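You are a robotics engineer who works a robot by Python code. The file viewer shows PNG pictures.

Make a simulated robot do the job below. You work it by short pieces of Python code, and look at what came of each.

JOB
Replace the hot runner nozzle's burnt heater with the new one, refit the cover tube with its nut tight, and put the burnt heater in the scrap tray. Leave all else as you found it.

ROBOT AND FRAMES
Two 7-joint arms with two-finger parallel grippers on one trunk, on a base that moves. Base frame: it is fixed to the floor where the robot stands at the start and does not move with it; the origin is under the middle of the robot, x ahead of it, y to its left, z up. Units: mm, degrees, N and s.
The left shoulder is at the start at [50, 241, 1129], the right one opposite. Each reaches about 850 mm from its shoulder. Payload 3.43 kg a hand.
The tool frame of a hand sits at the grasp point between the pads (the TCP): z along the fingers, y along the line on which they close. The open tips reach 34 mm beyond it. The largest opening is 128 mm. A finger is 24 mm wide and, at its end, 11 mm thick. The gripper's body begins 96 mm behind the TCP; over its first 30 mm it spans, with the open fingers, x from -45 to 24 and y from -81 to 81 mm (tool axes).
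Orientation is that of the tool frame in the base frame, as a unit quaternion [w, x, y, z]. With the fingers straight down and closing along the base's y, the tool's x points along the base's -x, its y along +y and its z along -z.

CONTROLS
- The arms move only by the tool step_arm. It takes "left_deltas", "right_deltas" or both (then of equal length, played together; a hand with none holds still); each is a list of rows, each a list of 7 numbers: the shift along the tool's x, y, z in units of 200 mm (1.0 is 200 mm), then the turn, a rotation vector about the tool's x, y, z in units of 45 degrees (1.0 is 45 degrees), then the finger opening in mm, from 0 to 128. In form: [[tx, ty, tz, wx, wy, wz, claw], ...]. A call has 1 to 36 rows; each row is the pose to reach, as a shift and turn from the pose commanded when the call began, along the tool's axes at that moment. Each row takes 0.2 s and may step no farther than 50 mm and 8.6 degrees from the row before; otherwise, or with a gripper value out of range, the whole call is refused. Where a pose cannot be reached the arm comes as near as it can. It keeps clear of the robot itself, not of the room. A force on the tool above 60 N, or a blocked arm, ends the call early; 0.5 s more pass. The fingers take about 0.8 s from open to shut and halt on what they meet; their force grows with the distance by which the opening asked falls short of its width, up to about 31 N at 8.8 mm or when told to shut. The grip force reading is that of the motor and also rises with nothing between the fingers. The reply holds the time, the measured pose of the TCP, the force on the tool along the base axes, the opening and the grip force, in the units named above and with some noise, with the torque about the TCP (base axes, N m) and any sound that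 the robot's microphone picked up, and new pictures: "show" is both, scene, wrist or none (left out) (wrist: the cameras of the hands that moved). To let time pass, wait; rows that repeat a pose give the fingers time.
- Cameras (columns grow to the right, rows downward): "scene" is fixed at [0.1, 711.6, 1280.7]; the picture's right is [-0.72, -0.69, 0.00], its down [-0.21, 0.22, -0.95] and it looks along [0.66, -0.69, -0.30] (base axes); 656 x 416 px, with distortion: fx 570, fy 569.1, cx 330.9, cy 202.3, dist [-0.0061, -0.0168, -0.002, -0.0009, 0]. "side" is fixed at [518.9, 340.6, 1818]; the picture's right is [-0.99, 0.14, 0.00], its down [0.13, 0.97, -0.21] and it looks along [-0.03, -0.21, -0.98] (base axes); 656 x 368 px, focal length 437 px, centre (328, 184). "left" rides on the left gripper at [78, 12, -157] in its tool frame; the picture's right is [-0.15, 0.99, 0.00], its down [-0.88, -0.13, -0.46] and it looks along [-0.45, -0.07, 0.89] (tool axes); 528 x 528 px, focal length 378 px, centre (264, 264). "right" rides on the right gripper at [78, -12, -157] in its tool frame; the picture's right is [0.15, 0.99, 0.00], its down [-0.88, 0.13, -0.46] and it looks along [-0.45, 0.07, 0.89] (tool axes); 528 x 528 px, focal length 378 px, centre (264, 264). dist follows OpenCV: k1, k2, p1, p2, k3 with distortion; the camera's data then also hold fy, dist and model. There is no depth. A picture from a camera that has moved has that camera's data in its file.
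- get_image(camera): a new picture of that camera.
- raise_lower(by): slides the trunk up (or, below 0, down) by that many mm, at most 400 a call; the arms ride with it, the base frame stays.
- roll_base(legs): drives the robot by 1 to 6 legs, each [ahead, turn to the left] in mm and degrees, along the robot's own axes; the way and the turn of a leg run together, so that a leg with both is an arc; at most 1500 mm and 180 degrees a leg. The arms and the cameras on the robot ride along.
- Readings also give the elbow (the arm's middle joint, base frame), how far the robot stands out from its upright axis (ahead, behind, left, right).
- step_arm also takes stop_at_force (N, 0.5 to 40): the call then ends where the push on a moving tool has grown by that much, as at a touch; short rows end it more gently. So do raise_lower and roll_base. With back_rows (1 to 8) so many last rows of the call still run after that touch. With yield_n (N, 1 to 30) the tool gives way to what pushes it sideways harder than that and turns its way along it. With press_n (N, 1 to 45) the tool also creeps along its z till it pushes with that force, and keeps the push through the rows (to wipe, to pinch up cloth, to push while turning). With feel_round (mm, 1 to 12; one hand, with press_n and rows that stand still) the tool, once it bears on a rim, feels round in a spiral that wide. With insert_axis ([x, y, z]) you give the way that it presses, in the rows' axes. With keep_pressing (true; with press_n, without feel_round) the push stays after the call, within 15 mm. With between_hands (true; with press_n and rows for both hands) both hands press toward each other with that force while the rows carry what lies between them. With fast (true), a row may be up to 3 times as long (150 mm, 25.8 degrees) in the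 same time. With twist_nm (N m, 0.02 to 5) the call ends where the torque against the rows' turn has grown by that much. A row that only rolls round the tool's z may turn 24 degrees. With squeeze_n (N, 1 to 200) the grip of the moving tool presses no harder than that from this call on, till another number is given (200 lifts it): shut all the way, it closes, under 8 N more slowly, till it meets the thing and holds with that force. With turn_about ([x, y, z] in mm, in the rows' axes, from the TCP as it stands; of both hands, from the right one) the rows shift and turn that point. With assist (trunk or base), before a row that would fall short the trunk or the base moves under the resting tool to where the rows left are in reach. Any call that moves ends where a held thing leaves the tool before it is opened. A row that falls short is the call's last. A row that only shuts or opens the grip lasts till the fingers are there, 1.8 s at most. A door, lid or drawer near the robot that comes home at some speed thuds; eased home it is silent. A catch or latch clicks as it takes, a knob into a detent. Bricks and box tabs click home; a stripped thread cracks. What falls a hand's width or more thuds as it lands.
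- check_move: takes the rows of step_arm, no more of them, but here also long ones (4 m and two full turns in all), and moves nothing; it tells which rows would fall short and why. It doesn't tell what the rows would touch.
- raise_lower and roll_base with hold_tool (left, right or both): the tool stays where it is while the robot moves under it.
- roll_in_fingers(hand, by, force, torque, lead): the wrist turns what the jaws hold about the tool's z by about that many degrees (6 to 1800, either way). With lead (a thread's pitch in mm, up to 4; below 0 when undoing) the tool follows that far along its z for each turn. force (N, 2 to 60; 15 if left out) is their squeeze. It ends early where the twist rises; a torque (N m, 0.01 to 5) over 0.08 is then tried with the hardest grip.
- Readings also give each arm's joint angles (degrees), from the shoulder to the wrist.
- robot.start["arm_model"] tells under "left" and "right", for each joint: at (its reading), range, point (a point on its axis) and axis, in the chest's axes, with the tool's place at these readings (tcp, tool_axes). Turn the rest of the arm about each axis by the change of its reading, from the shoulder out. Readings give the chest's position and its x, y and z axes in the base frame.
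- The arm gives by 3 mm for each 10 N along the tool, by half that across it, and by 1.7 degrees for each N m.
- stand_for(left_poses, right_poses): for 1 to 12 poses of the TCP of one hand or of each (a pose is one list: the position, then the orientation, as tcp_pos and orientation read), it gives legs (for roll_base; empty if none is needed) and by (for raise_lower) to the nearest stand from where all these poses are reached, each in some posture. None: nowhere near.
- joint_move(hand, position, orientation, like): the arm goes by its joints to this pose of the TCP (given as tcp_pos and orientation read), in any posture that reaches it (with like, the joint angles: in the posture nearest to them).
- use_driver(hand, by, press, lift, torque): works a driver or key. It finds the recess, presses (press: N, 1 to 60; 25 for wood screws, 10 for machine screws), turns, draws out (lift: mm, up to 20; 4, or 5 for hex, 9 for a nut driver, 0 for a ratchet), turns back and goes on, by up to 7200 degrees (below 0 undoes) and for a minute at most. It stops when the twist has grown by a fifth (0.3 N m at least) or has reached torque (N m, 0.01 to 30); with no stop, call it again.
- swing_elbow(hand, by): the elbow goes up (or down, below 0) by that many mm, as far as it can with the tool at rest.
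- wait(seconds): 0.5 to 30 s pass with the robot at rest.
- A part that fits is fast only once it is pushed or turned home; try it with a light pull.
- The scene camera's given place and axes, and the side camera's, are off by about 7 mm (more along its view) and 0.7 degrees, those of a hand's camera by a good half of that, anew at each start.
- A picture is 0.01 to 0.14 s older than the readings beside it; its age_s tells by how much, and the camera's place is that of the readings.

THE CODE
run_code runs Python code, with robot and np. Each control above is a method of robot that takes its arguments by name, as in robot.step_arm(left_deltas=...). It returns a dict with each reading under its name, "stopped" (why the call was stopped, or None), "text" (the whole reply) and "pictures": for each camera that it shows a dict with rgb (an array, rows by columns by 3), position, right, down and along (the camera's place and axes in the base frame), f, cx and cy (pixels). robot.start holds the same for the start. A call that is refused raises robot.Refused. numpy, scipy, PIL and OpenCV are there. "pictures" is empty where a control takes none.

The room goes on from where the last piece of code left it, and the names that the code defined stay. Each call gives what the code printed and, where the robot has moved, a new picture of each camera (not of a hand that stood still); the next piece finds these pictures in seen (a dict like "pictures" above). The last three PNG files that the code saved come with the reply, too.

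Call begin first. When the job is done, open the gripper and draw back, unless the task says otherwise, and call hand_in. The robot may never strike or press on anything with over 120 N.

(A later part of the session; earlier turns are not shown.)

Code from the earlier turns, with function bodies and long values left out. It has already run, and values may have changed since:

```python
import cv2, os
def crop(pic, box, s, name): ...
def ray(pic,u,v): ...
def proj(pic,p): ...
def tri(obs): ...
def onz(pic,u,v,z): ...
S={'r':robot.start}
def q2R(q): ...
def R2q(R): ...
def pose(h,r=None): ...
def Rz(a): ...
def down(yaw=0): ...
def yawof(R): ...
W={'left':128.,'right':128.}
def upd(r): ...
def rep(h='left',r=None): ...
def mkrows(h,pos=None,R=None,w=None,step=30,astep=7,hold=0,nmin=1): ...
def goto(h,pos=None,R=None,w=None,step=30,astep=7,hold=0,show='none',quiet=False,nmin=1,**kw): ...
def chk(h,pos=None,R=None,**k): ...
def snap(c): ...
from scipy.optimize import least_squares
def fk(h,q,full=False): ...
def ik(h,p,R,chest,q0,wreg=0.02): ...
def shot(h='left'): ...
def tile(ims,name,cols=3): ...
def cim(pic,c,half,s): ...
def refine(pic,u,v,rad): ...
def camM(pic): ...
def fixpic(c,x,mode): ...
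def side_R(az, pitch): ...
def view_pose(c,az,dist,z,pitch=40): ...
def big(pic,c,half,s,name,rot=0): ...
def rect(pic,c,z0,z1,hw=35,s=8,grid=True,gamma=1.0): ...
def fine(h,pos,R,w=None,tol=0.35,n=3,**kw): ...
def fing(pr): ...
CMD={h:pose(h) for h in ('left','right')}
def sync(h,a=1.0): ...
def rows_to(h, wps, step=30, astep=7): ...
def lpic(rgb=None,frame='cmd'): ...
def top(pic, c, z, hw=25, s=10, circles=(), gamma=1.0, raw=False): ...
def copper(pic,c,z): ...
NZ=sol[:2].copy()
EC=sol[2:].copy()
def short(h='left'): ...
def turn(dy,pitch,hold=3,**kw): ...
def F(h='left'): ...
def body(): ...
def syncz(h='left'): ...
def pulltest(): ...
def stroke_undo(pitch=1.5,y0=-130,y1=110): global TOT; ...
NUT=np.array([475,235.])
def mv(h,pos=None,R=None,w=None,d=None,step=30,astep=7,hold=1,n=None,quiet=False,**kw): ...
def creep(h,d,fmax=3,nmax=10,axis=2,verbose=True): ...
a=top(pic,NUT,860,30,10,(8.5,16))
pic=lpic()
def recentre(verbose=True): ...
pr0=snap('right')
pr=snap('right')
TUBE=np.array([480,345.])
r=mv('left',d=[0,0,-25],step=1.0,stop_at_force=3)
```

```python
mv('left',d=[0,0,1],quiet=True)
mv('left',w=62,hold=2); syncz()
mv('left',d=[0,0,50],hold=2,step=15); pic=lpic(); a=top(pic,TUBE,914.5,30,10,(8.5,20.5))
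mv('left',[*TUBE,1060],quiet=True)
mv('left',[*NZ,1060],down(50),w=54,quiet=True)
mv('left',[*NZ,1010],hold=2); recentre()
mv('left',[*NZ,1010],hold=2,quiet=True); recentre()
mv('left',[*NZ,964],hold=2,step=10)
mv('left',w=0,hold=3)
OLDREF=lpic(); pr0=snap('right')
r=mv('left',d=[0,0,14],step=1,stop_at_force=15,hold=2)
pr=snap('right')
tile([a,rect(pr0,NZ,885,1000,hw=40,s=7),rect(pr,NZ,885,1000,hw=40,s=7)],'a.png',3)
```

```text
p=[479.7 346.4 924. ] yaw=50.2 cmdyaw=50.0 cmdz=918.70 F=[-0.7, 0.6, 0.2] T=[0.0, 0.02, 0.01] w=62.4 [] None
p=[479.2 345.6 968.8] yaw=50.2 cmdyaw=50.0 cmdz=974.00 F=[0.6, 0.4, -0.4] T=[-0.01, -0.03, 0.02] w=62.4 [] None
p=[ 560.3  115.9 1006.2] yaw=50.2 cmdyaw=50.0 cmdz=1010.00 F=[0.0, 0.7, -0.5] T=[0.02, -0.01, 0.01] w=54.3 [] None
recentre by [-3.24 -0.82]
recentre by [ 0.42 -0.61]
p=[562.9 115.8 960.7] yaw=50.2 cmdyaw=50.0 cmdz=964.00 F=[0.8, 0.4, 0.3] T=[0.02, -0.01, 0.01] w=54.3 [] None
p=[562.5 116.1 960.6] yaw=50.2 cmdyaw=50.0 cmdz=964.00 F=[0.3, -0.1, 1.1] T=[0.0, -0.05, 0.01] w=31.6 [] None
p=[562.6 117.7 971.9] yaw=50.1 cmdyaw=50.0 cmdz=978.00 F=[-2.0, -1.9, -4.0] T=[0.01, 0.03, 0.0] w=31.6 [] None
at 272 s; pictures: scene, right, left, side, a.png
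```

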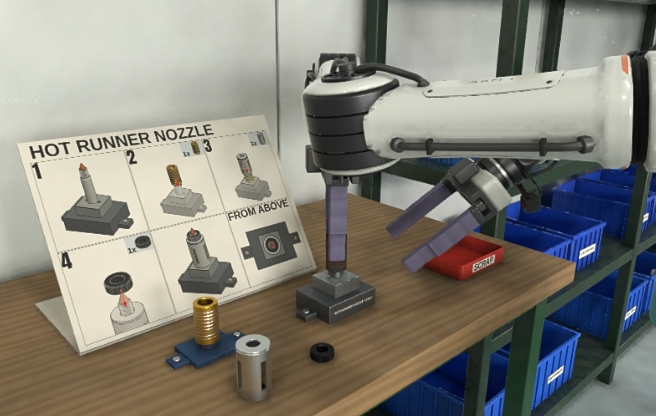

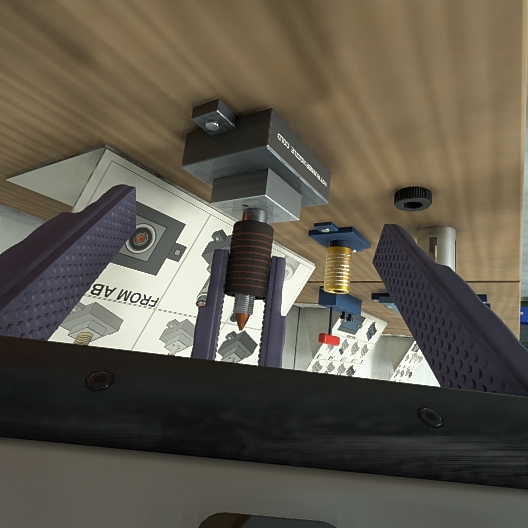

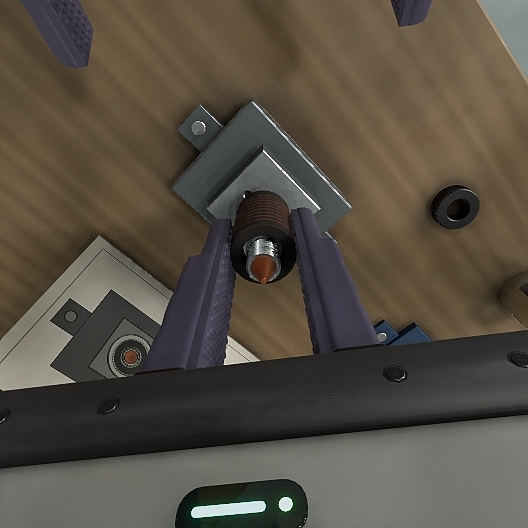

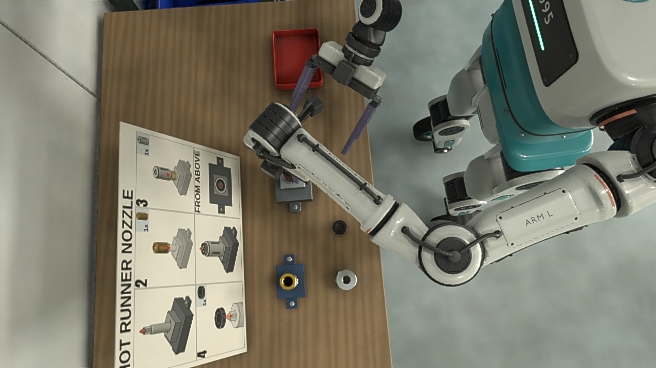

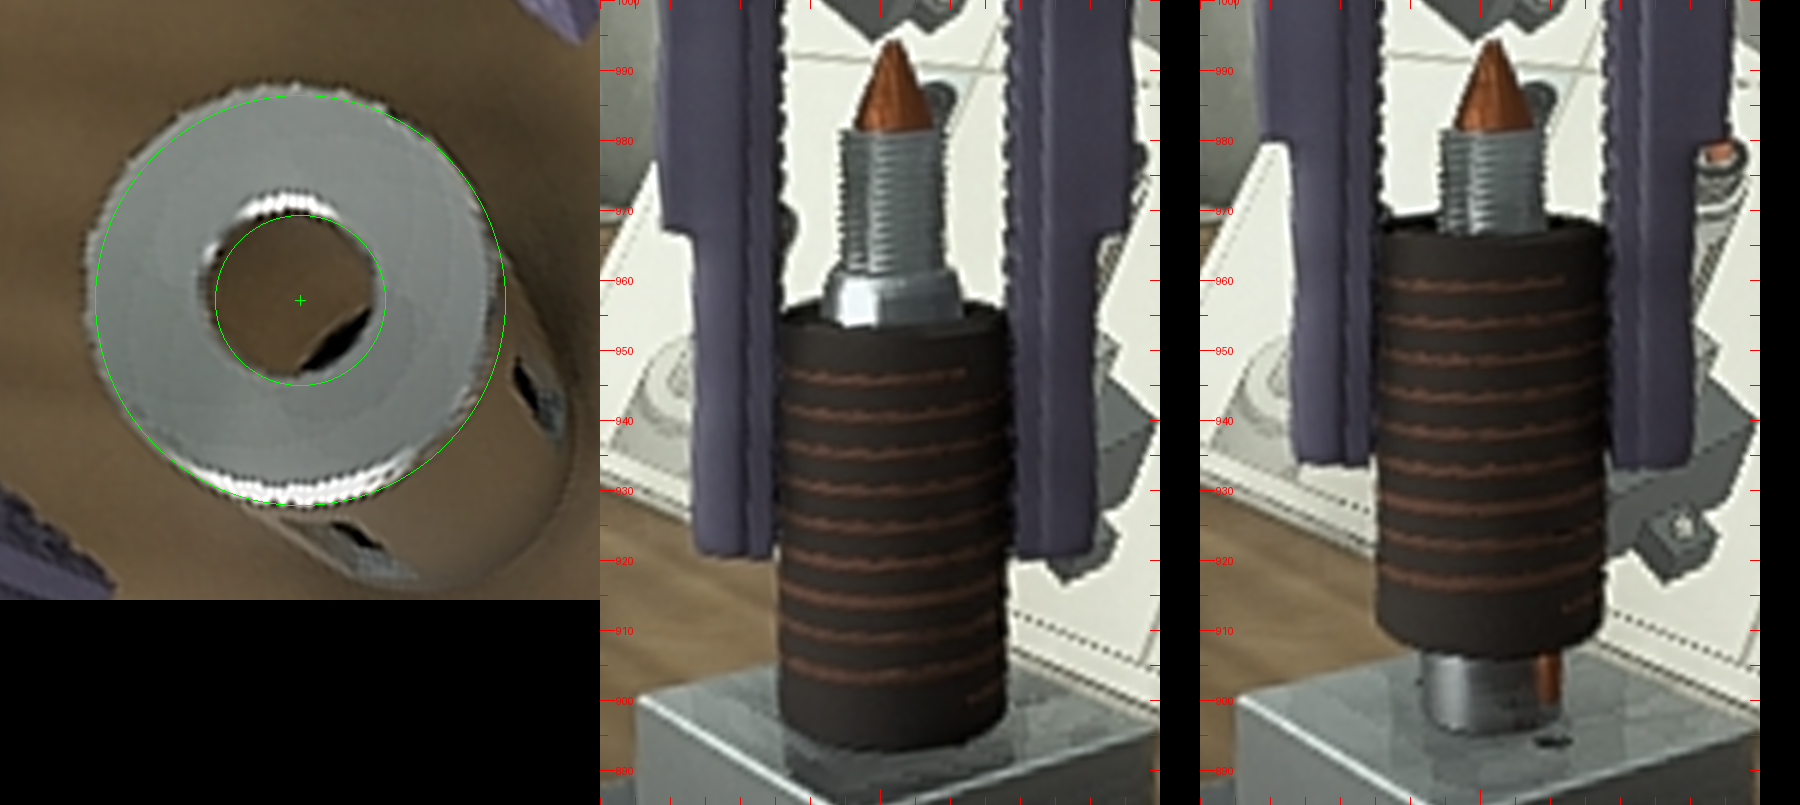

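```python
mv('left',d=[-0.4,-0.4,0],hold=3)
r=mv('left',d=[0,0,30],step=2,stop_at_force=12,hold=2)
assert not r['stopped']
r=mv('left',d=[0,0,85],step=4,stop_at_force=12,hold=2)
assert not r['stopped']
pr=snap('right'); syncz(); pic=lpic()
tile([rect(pr,NZ,885,1015,hw=40,s=7),top(pic,NZ,898,40,10,(10,13.5))],'a.png',2)
```

```text
p=[562.6 117.7 971.9] yaw=50.1 cmdyaw=50.0 cmdz=978.00 F=[-1.6, -1.6, -3.2] T=[0.0, 0.01, 0.02] w=31.6 [] None
p=[ 563.1  116.6 1003.3] yaw=50.2 cmdyaw=50.0 cmdz=1008.00 F=[-2.4, -1.4, -3.3] T=[-0.08, 0.06, 0.02] w=31.6 [] None
p=[ 563.1  115.8 1088.2] yaw=50.3 cmdyaw=50.0 cmdz=1093.00 F=[0.3, 0.0, -2.1] T=[-0.01, 0.02, 0.01] w=31.6 [] None
at 282 s; pictures: scene, left, side, a.png
```

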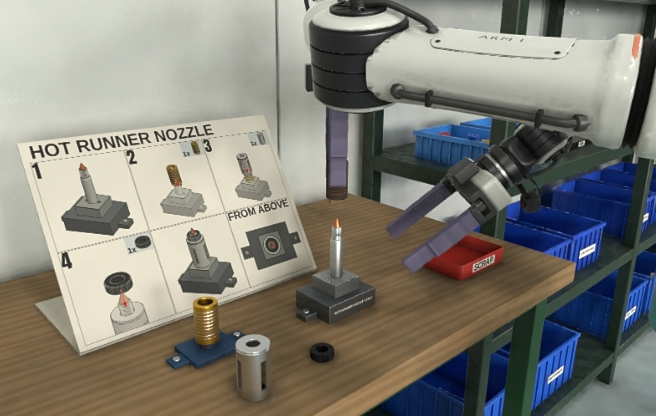

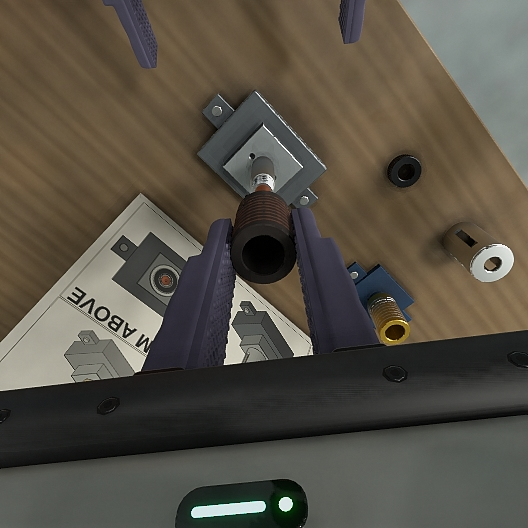

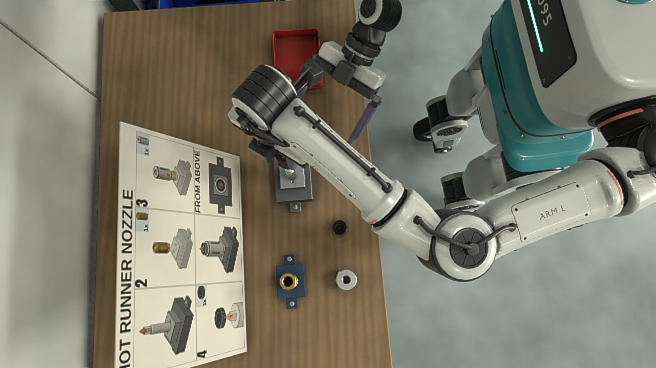

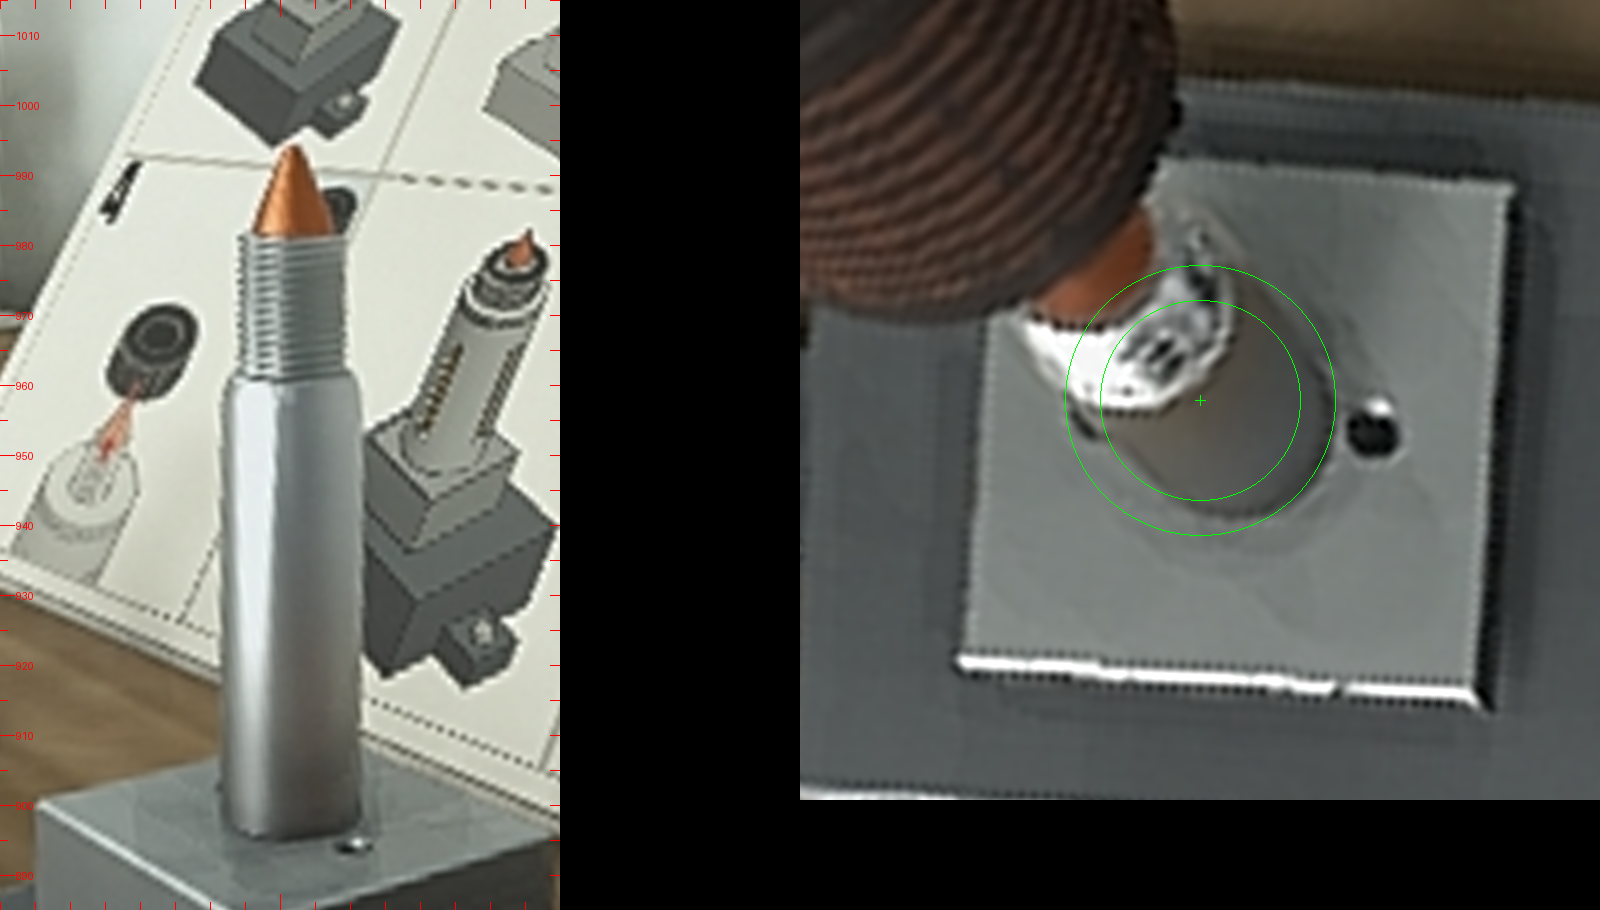

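```python
sync('right'); RVIEW=view_pose(NZ,48,120,955)
mv('right',d=[-40,-60,40],quiet=True)
mv('right',[380,-290,1200],down(0),step=25,astep=5); print(S['r']['right_elbow'],S['r']['right_joint angles'])
def ck(h,wps):
    print(robot.check_move(**{h+'_deltas':rows_to(h,[(p,R,W[h],n) for p,R,n in wps])})['text'])
Rt=side_R(-50,40)
ck('left',[([500,20,1088],down(-20),6),([499,-163,980],Rt,12),([499,-163,900],Rt,4)])
```

```text
p=[ 379.7 -288.8 1198.6] yaw=0.0 cmdyaw=0.0 cmdz=1200.00 F=[-0.2, 0.3, -0.4] T=[-0.01, -0.01, 0.02] w=128.3 [] None
[190.7, -503.5, 1333.7] [126.2, 60.0, -95.7, 108.6, -64.1, 108.2, -128.0]
every row is in reach
at 287 s; pictures: scene, right, side
```

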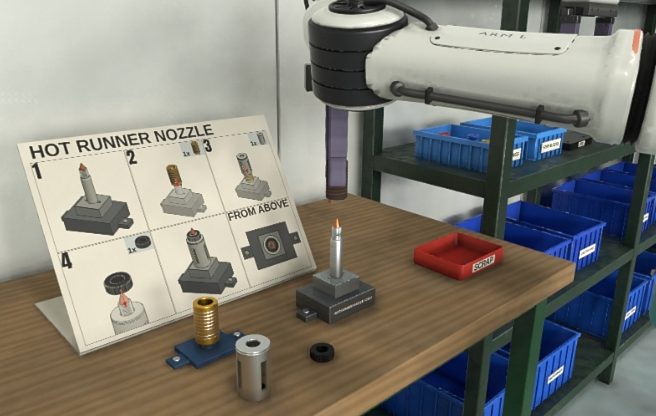

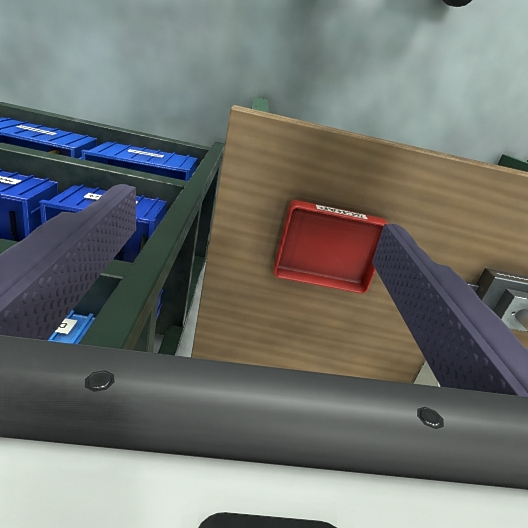

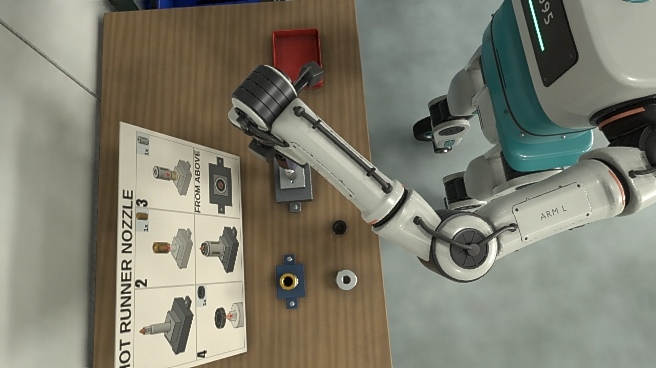

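```python
mv('left',[500,20,1088],down(-20),step=20,astep=6,quiet=True)
mv('left',[499,-163,980],Rt,step=20,astep=5); print(S['r']['left_elbow'],S['r']['left_joint angles'])
syncz()
mv('left',[499,-163,925],step=15,hold=2); print(S['r']['left_elbow'],S['r']['left_joint angles'])
```

```text
p=[ 501.5 -160.2  979.6] yaw=-49.9 cmdyaw=-50.0 cmdz=980.00 F=[-0.4, -0.1, -2.2] T=[0.0, 0.02, 0.02] w=31.6 [] None
[342.1, 274.1, 1131.1] [71.1, 9.9, -87.7, 96.1, 37.0, -52.6, 47.5]
p=[ 501.6 -163.1  924.6] yaw=-50.0 cmdyaw=-50.0 cmdz=925.00 F=[0.4, 0.1, -1.7] T=[0.08, 0.06, 0.04] w=31.6 [] None
[332.6, 271.6, 1103.5] [65.6, 9.1, -90.5, 91.7, 30.2, -47.5, 48.7]
at 294 s; pictures: scene, left, side
```

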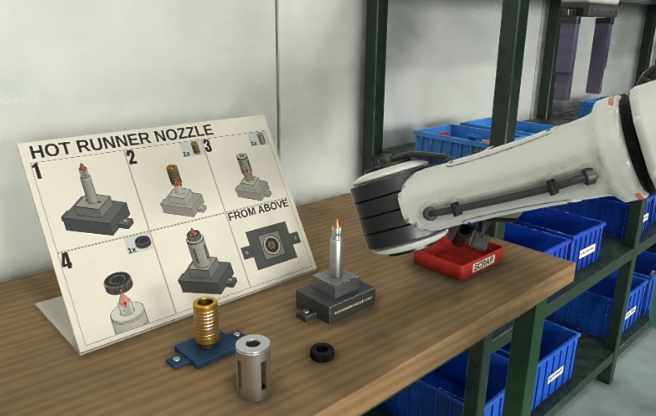

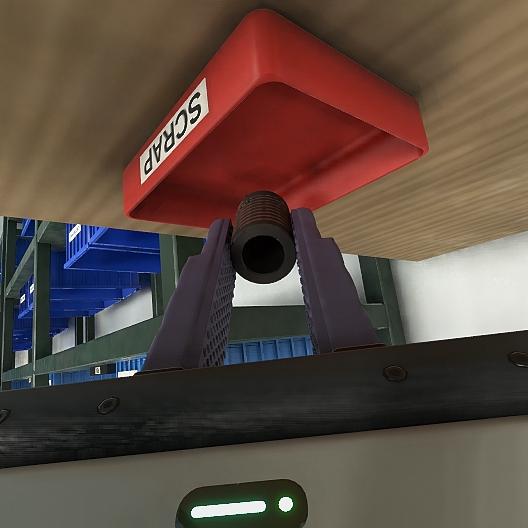

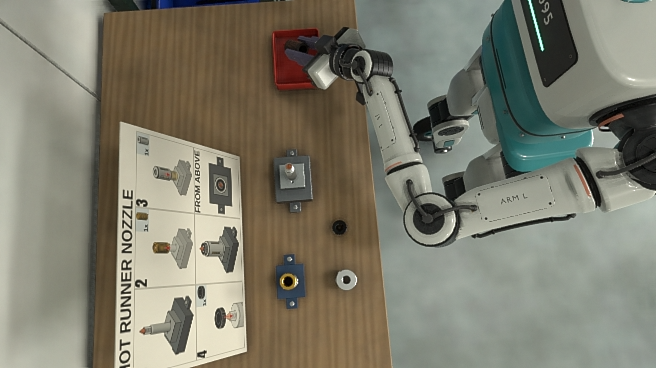

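```python
r=mv('left',d=[0,0,-30],step=1.2,stop_at_force=2.5)
print(pose('left')[0])
if r['stopped'] and pose('left')[0][2]<912:
    mv('left',d=[0,0,-1],hold=2)
    mv('left',w=46,hold=4)
    mv('left',d=[-12,15,70],step=15,hold=2)
    pic=snap('left'); pr=snap('right')
    tile([cim(pic,(264,150),140,2.5),cim(pr,(330,245),70,5)],'a.png',2)
```

```text
p=[ 502.  -161.2  907.4] yaw=-50.2 cmdyaw=-50.0 cmdz=907.40 F=[0.7, 0.6, -1.1] T=[0.02, 0.03, 0.0] w=31.6 ["stopped in row 19 (left hand): the force on the tool changed by as much as was asked; the commanded pose now lies on the row's line, as far along as the tool got"] stopped in row 19 (left hand): the force on the tool changed by as much as was asked; the commanded pose now lies on the row's line, as far along as the tool got
[ 502.  -161.2  907.4]
p=[ 502.2 -161.5  907.8] yaw=-50.1 cmdyaw=-50.0 cmdz=906.40 F=[-1.2, -0.9, -1.4] T=[0.0, 0.03, 0.0] w=31.6 [] None
p=[ 500.5 -160.3  907.4] yaw=-50.1 cmdyaw=-50.0 cmdz=906.40 F=[0.7, 0.6, 1.4] T=[-0.03, -0.02, -0.02] w=45.5 [] None
p=[ 488.8 -145.   978.5] yaw=-50.1 cmdyaw=-50.0 cmdz=976.40 F=[-0.1, -0.6, -0.2] T=[0.02, 0.03, 0.0] w=45.5 [] None
at 302 s; pictures: scene, left, side, a.png
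```

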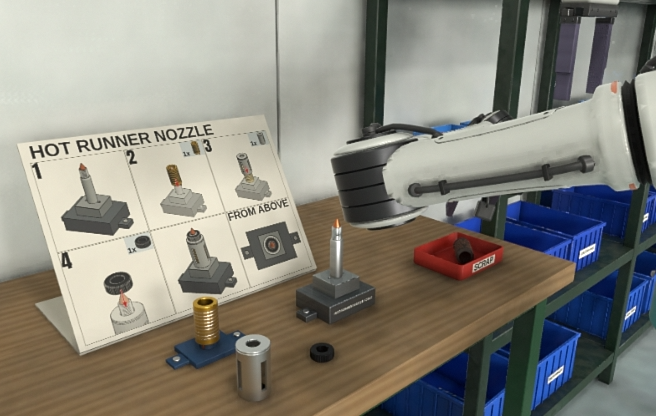

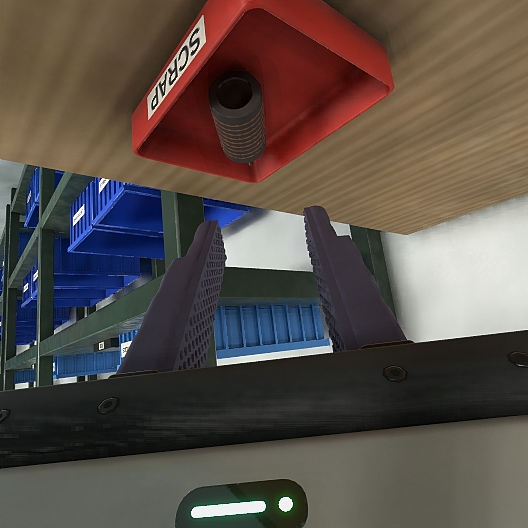

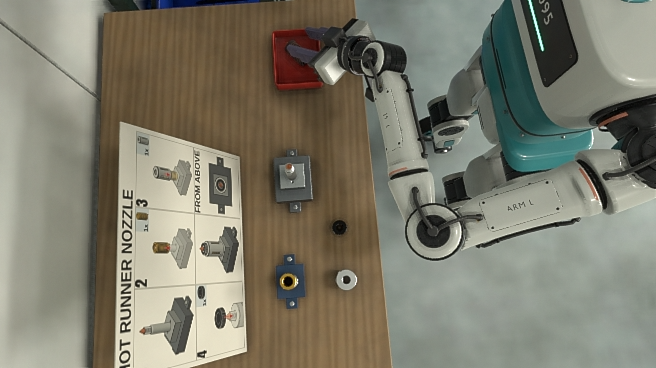

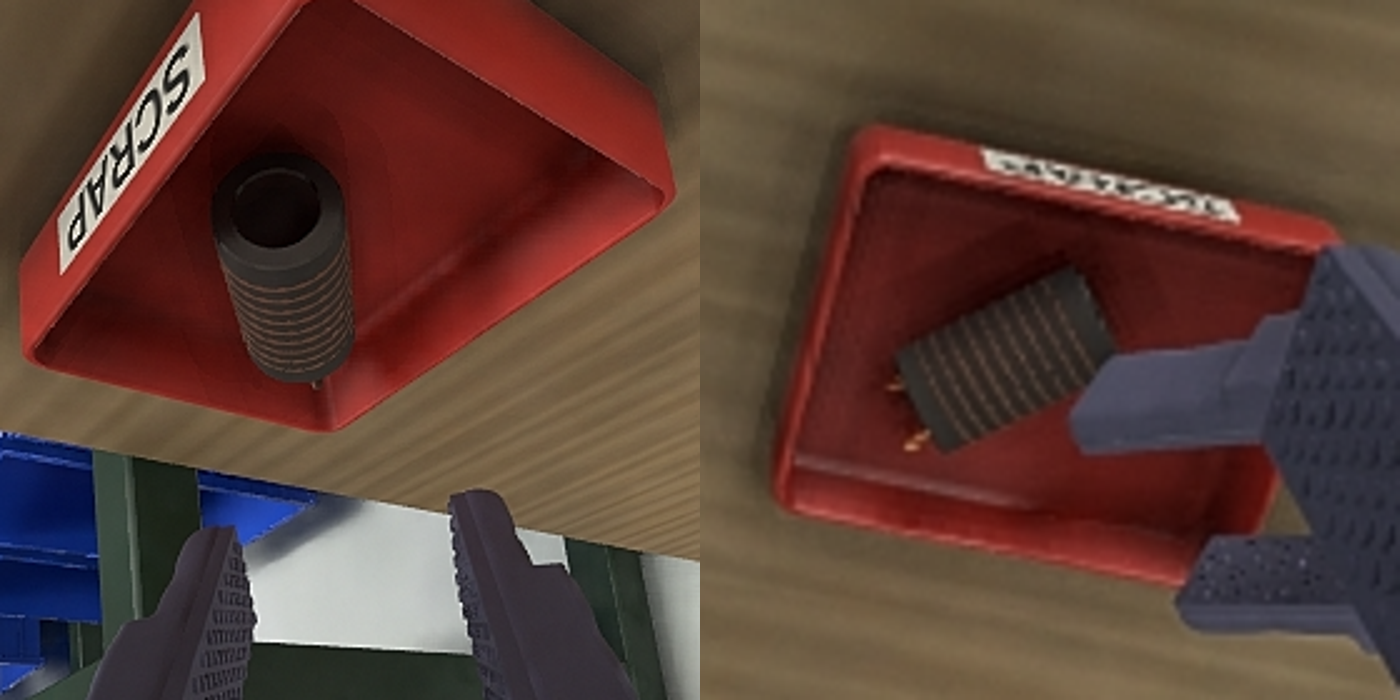

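```python
mv('left',[500,20,1088],down(-20),step=20,astep=5,quiet=True)
mv('left',[*NZ,1060],down(-3.5),w=70,quiet=True); syncz()
mv('left',[*NZ,1010],hold=2); syncz(); recentre()
mv('left',[*NZ,1010],hold=2); syncz(); recentre()
mv('left',[*NZ,970],hold=2,step=15); syncz(); pic=lpic()
top(pic,NZ,898,35,14,(10,13.7)).save('a.png'); body()
```

```text
p=[ 563.   116.3 1014.5] yaw=-3.7 cmdyaw=-3.5 cmdz=1010.00 F=[0.0, -0.6, 0.3] T=[0.01, -0.01, 0.02] w=70.5 [] None
recentre by [1.44 0.93]
p=[ 561.8  115.5 1008.1] yaw=-3.7 cmdyaw=-3.5 cmdz=1010.00 F=[-0.3, -0.3, -0.7] T=[0.0, 0.02, -0.02] w=70.5 [] None
recentre by [1.3  0.04]
p=[562.3 115.8 968.8] yaw=-3.7 cmdyaw=-3.5 cmdz=970.00 F=[1.0, 0.3, 0.3] T=[0.03, 0.03, 0.02] w=70.5 [] None
chest [0.1, -1.4, 1222.8] R [379.2, -289.1, 1197.8] cmdR [ 380. -290. 1200.] base [3.2, 2.9, 0.1] JL [83.7, 19.5, -82.4, 68.3, 82.5, -93.0, 44.6]
at 310 s; pictures: scene, left, side, a.png
```

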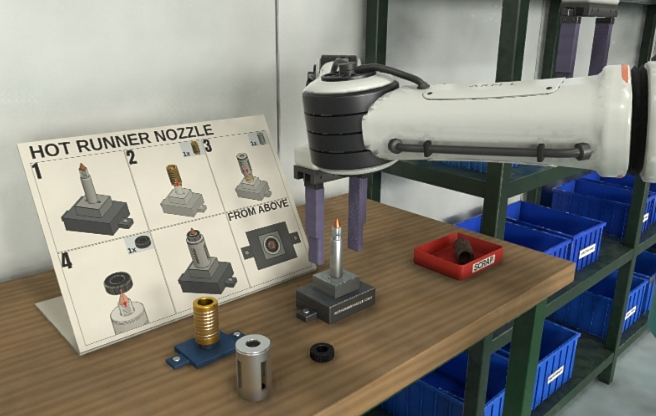

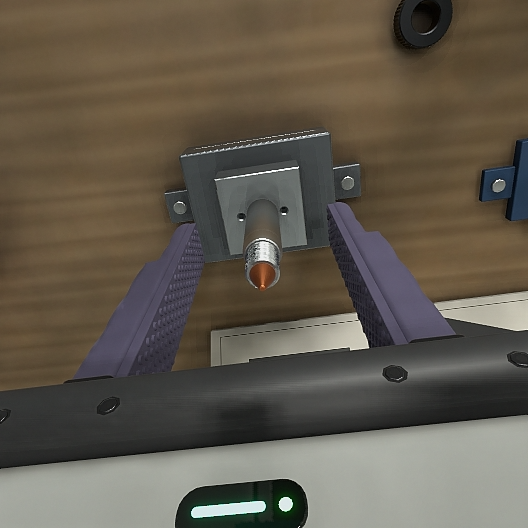

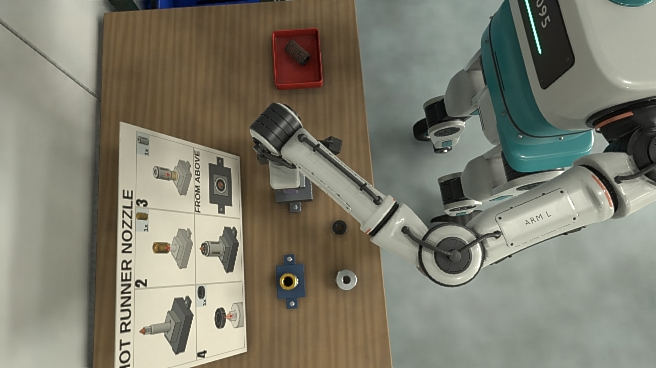

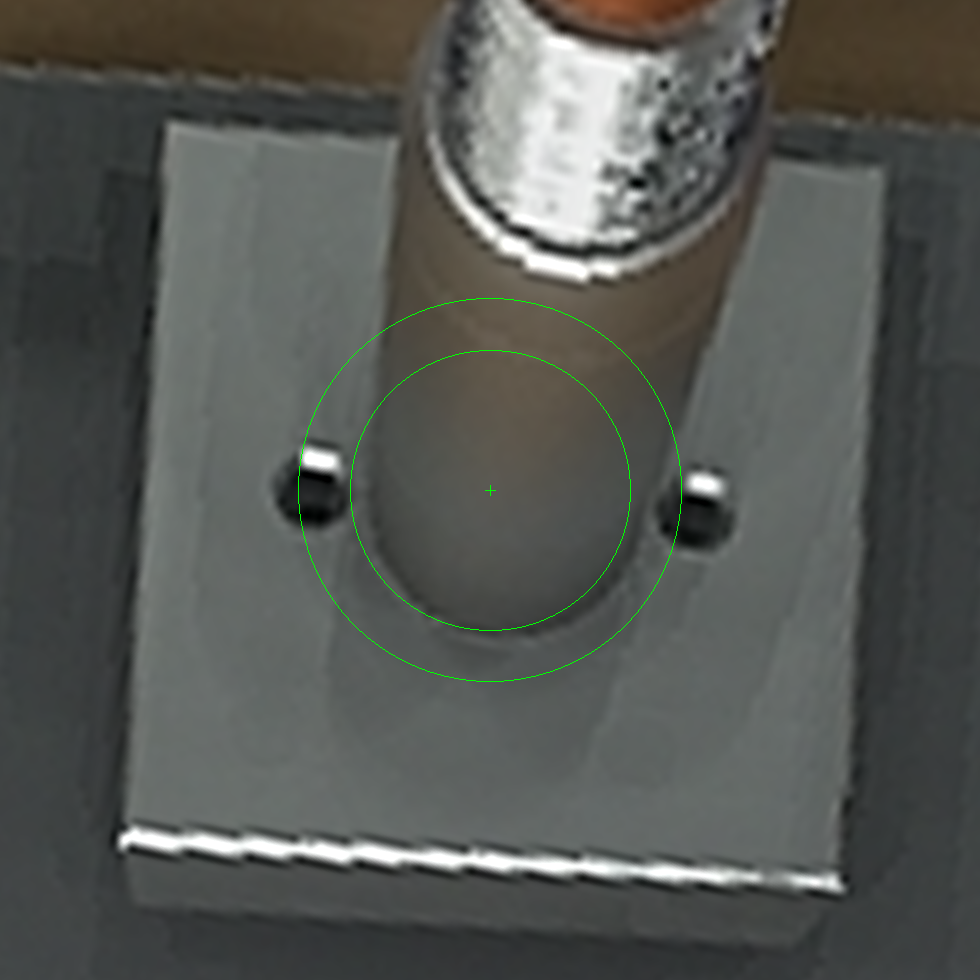

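```python
mv('left',[*NZ,1060],step=20,quiet=True)
HT=np.array([595.2,333.5])+np.array([1.0,0.2])
mv('left',[*HT,1040],down(90),w=56,quiet=True); syncz()
p,R=RVIEW
sync('right')
mv('right',p+[-40,-60,70],R,step=25,astep=5,quiet=True); mv('right',p,R,step=20,hold=2); print(S['r']['right_elbow'],S['r']['right_joint angles'])
syncz(); mv('left',[*HT,965],hold=2,step=20); syncz(); pic=lpic(); body()
def ringfit(pic,c,z,r0,span=3,pol=None,hw=26,angs=None):
    img=top(pic,c,z,hw,10,raw=True).astype(np.float32); pts=[]
    for a in np.radians(np.arange(0,360,6) if angs is None else angs):
        rr=np.arange(r0-span,r0+span,0.1); u=(hw-rr*np.sin(a))*10-.5; v=(hw-rr*np.cos(a))*10-.5
        pr=cv2.remap(img,u[None].astype(np.float32),v[None].astype(np.float32),cv2.INTER_LINEAR)[0]
        f=pol(pr); g=np.convolve(np.gradient(f),np.ones(5)/5,'same'); k=np.argmax(g[3:-3])+3
        pts.append([c[0]+rr[k]*np.cos(a),c[1]+rr[k]*np.sin(a)])
    pts=np.array(pts)
    s=least_squares(lambda x:np.hypot(*(pts-x[:2]).T)-x[2],[c[0],c[1],r0],loss='cauchy',f_scale=.2)
    return s.x,np.median(np.abs(s.fun))
print(ringfit(pic,HT,922,10.5,3,lambda p:np.minimum(p[:,0],120)))
tile([top(pic,HT,922,26,12,(10.5,16.3)),rect(snap('right'),HT,840,960,hw=40,s=6)],'a.png',2)
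```

```text
p=[483.6  25.8 958.2] yaw=48.0 cmdyaw=48.0 cmdz=955.00 F=[0.9, 0.4, 0.6] T=[0.0, 0.05, 0.01] w=128.3 [] None
[316.2, -397.5, 1184.6] [82.0, 33.3, -104.2, 115.9, -148.8, 42.1, -118.1]
p=[594.4 333.8 965.8] yaw=89.7 cmdyaw=90.0 cmdz=965.00 F=[-0.3, -0.2, -0.1] T=[-0.02, 0.01, 0.0] w=56.4 [] None
chest [-0.6, 0.3, 1227.8] R [483.9, 25.8, 958.3] cmdR [481.55  26.09 955.  ] base [3.2, 2.9, 0.1] JL [81.2, 37.7, -77.3, 58.0, 80.4, -92.4, 109.1]
(array([597.04, 332.11,  10.03]), np.float64(0.09044352076931172))
at 322 s; pictures: scene, right, left, side, a.png
```

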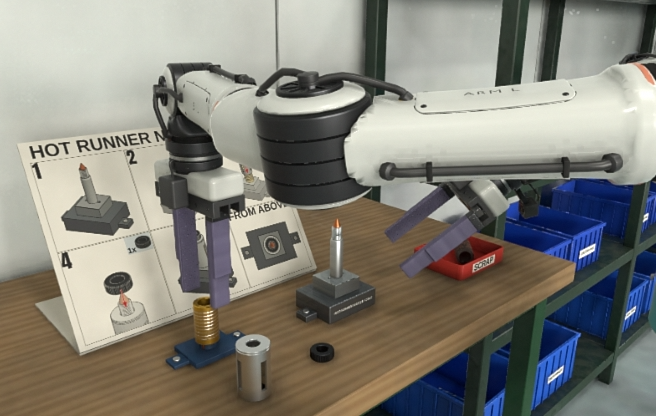

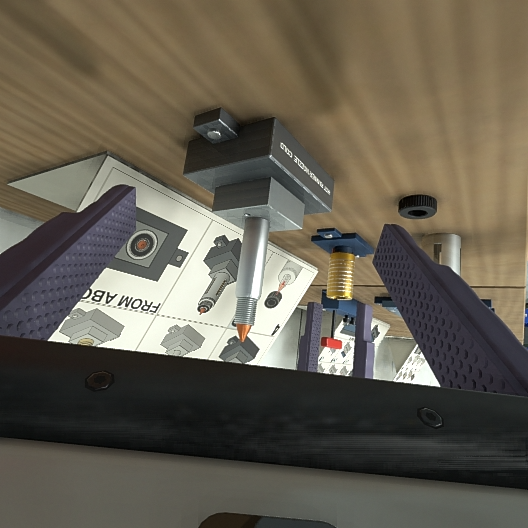

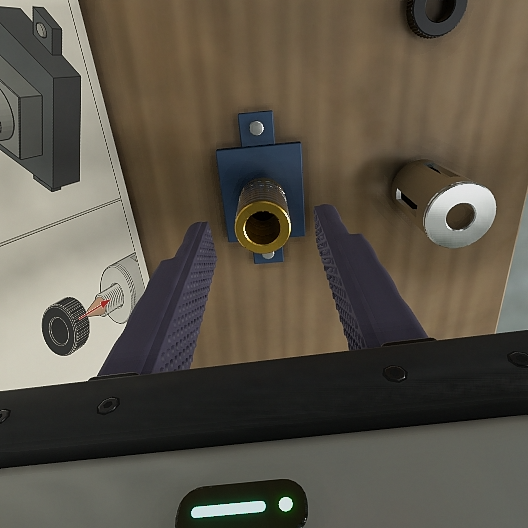

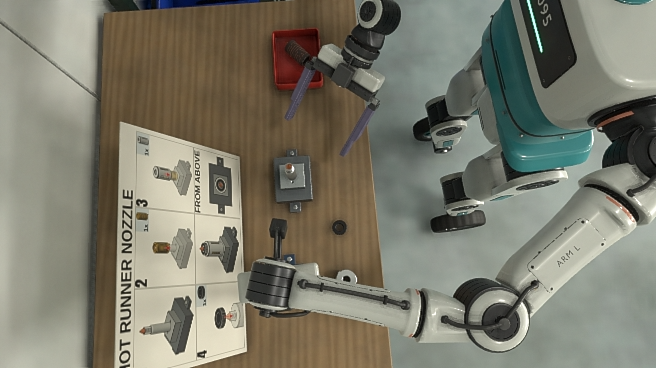

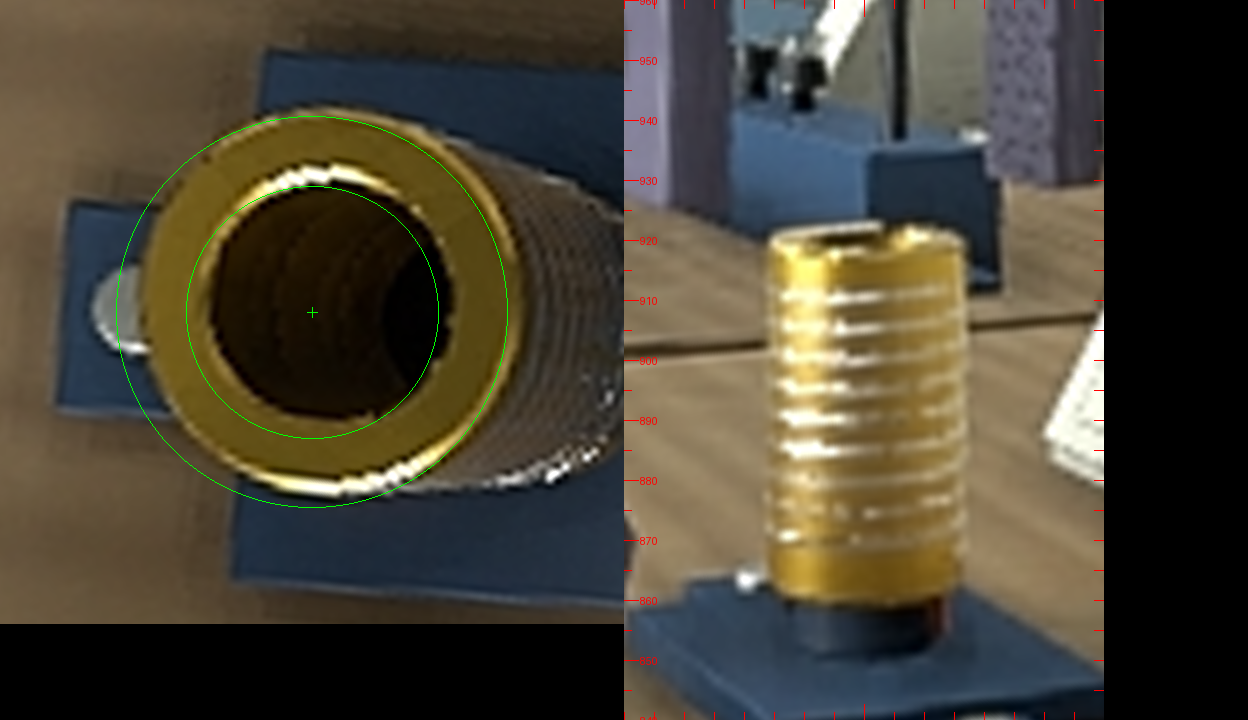

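```python
HT=np.array([596.5,332.6])
mv('left',[*HT,965],quiet=True)
mv('left',[*HT,932],step=10,hold=2); syncz()
pic=lpic(); print(ringfit(pic,HT,921,10.2,3,lambda p:np.minimum(p[:,0],120)))
mv('left',w=0,hold=3); ZG=pose('left')[0][2]
pic1=lpic(); print(ringfit(pic1,HT,921,10.2,3,lambda p:np.minimum(p[:,0],120)))
r=mv('left',d=[0,0,20],step=2,stop_at_force=10,hold=2)
if not r['stopped']: r=mv('left',d=[0,0,50],step=4,stop_at_force=10,hold=2)
tile([top(pic1,HT,921,26,12,(10.2,16)),rect(snap('right'),HT,840,980,hw=40,s=6)],'a.png',2)
```

```text
p=[594.8 332.8 933.8] yaw=89.7 cmdyaw=90.0 cmdz=932.00 F=[1.1, 0.2, 0.3] T=[-0.01, 0.0, 0.03] w=56.4 [] None
(array([596.67, 331.54,  10.14]), np.float64(0.10394734333720823))
p=[594.9 333.  933.7] yaw=90.2 cmdyaw=90.0 cmdz=933.80 F=[0.6, 0.2, -0.2] T=[-0.03, 0.01, -0.03] w=31.4 [] None
(array([596.84, 331.34,  10.2 ]), np.float64(0.1011659088277117))
p=[595.1 333.6 951.3] yaw=90.3 cmdyaw=90.0 cmdz=953.80 F=[0.4, 0.2, -2.3] T=[0.01, 0.01, -0.02] w=31.4 [] None
p=[ 595.1  333.1 1001.7] yaw=90.2 cmdyaw=90.0 cmdz=1003.80 F=[-0.5, 0.2, -2.0] T=[-0.02, -0.01, -0.01] w=31.4 [] None
at 331 s; pictures: scene, left, side, a.png
```

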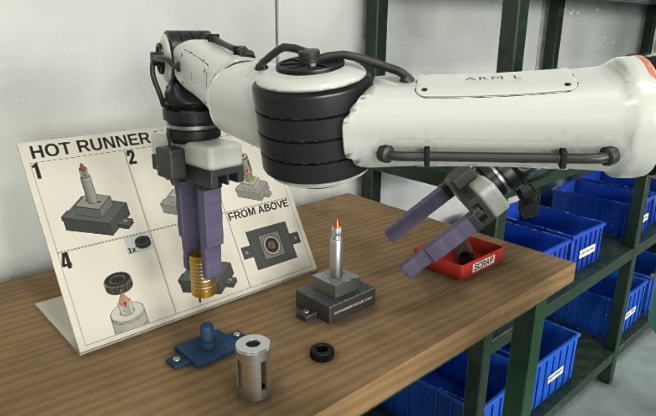

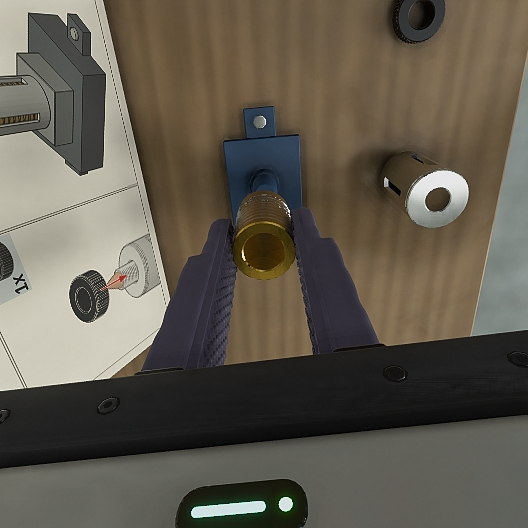

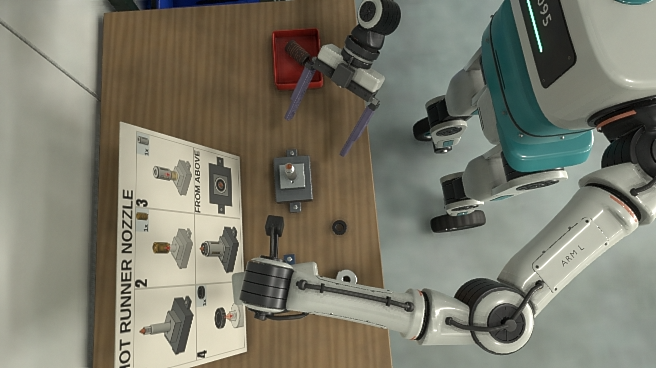

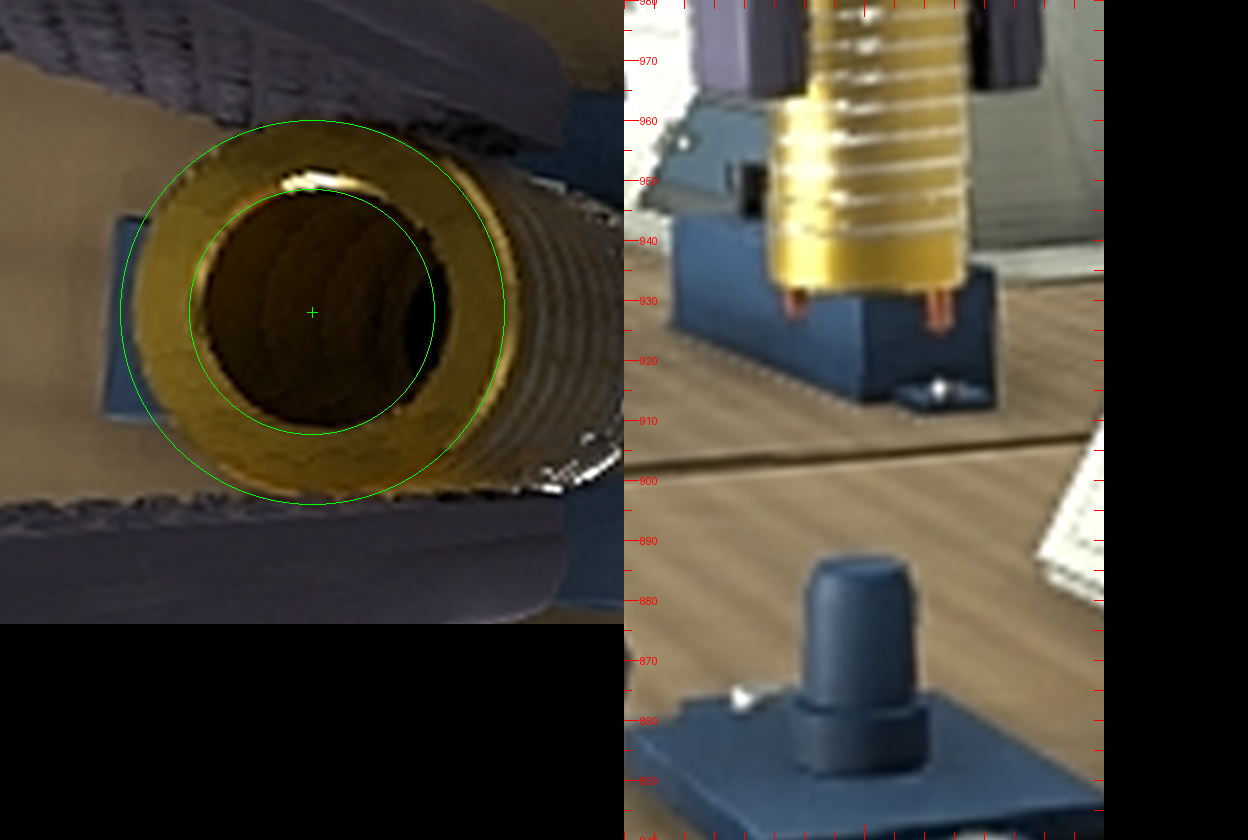

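```python
syncz(); mv('left',[*HT,1085],quiet=True)
IP=np.array([510,115.])
mv('left',[520,200,1085],down(52),quiet=True)
mv('left',[*IP,1085],quiet=True); syncz()
mv('left',[*IP,1055],hold=2); syncz()
PP=[]
for yw in (52,26,0,-40,-128):
    mv('left',R=down(yw),hold=3,quiet=True); pr=snap('right'); PP.append((yw,pr,pose('left')[0]))
    d=IP-pr['position'][:2]; print(yw,np.degrees(np.arctan2(d[1],d[0])),pose('left')[0],pr['position'])
tile([rect(pr,IP,965,1010,hw=22,s=12) for yw,pr,_ in PP],'a.png',3)
```

```text
p=[ 509.1  116.8 1054.2] yaw=52.1 cmdyaw=52.0 cmdz=1055.00 F=[0.3, 0.1, -1.9] T=[0.02, 0.0, 0.01] w=31.4 [] None
52 59.218689276688906 [ 509.1  116.9 1054.5] [ 377.7 -107.1  998.9]
26 59.218689276688906 [ 508.8  116.3 1053.7] [ 377.7 -107.1  999. ]
0 59.218689276688906 [ 508.9  116.4 1053.8] [ 377.7 -107.1  999. ]
-40 59.218689276688906 [ 509.2  116.9 1054.5] [ 377.7 -107.1  998.9]
-128 59.218689276688906 [ 509.6  117.  1054.2] [ 377.7 -107.1  998.9]
at 347 s; pictures: scene, left, side, a.png
```

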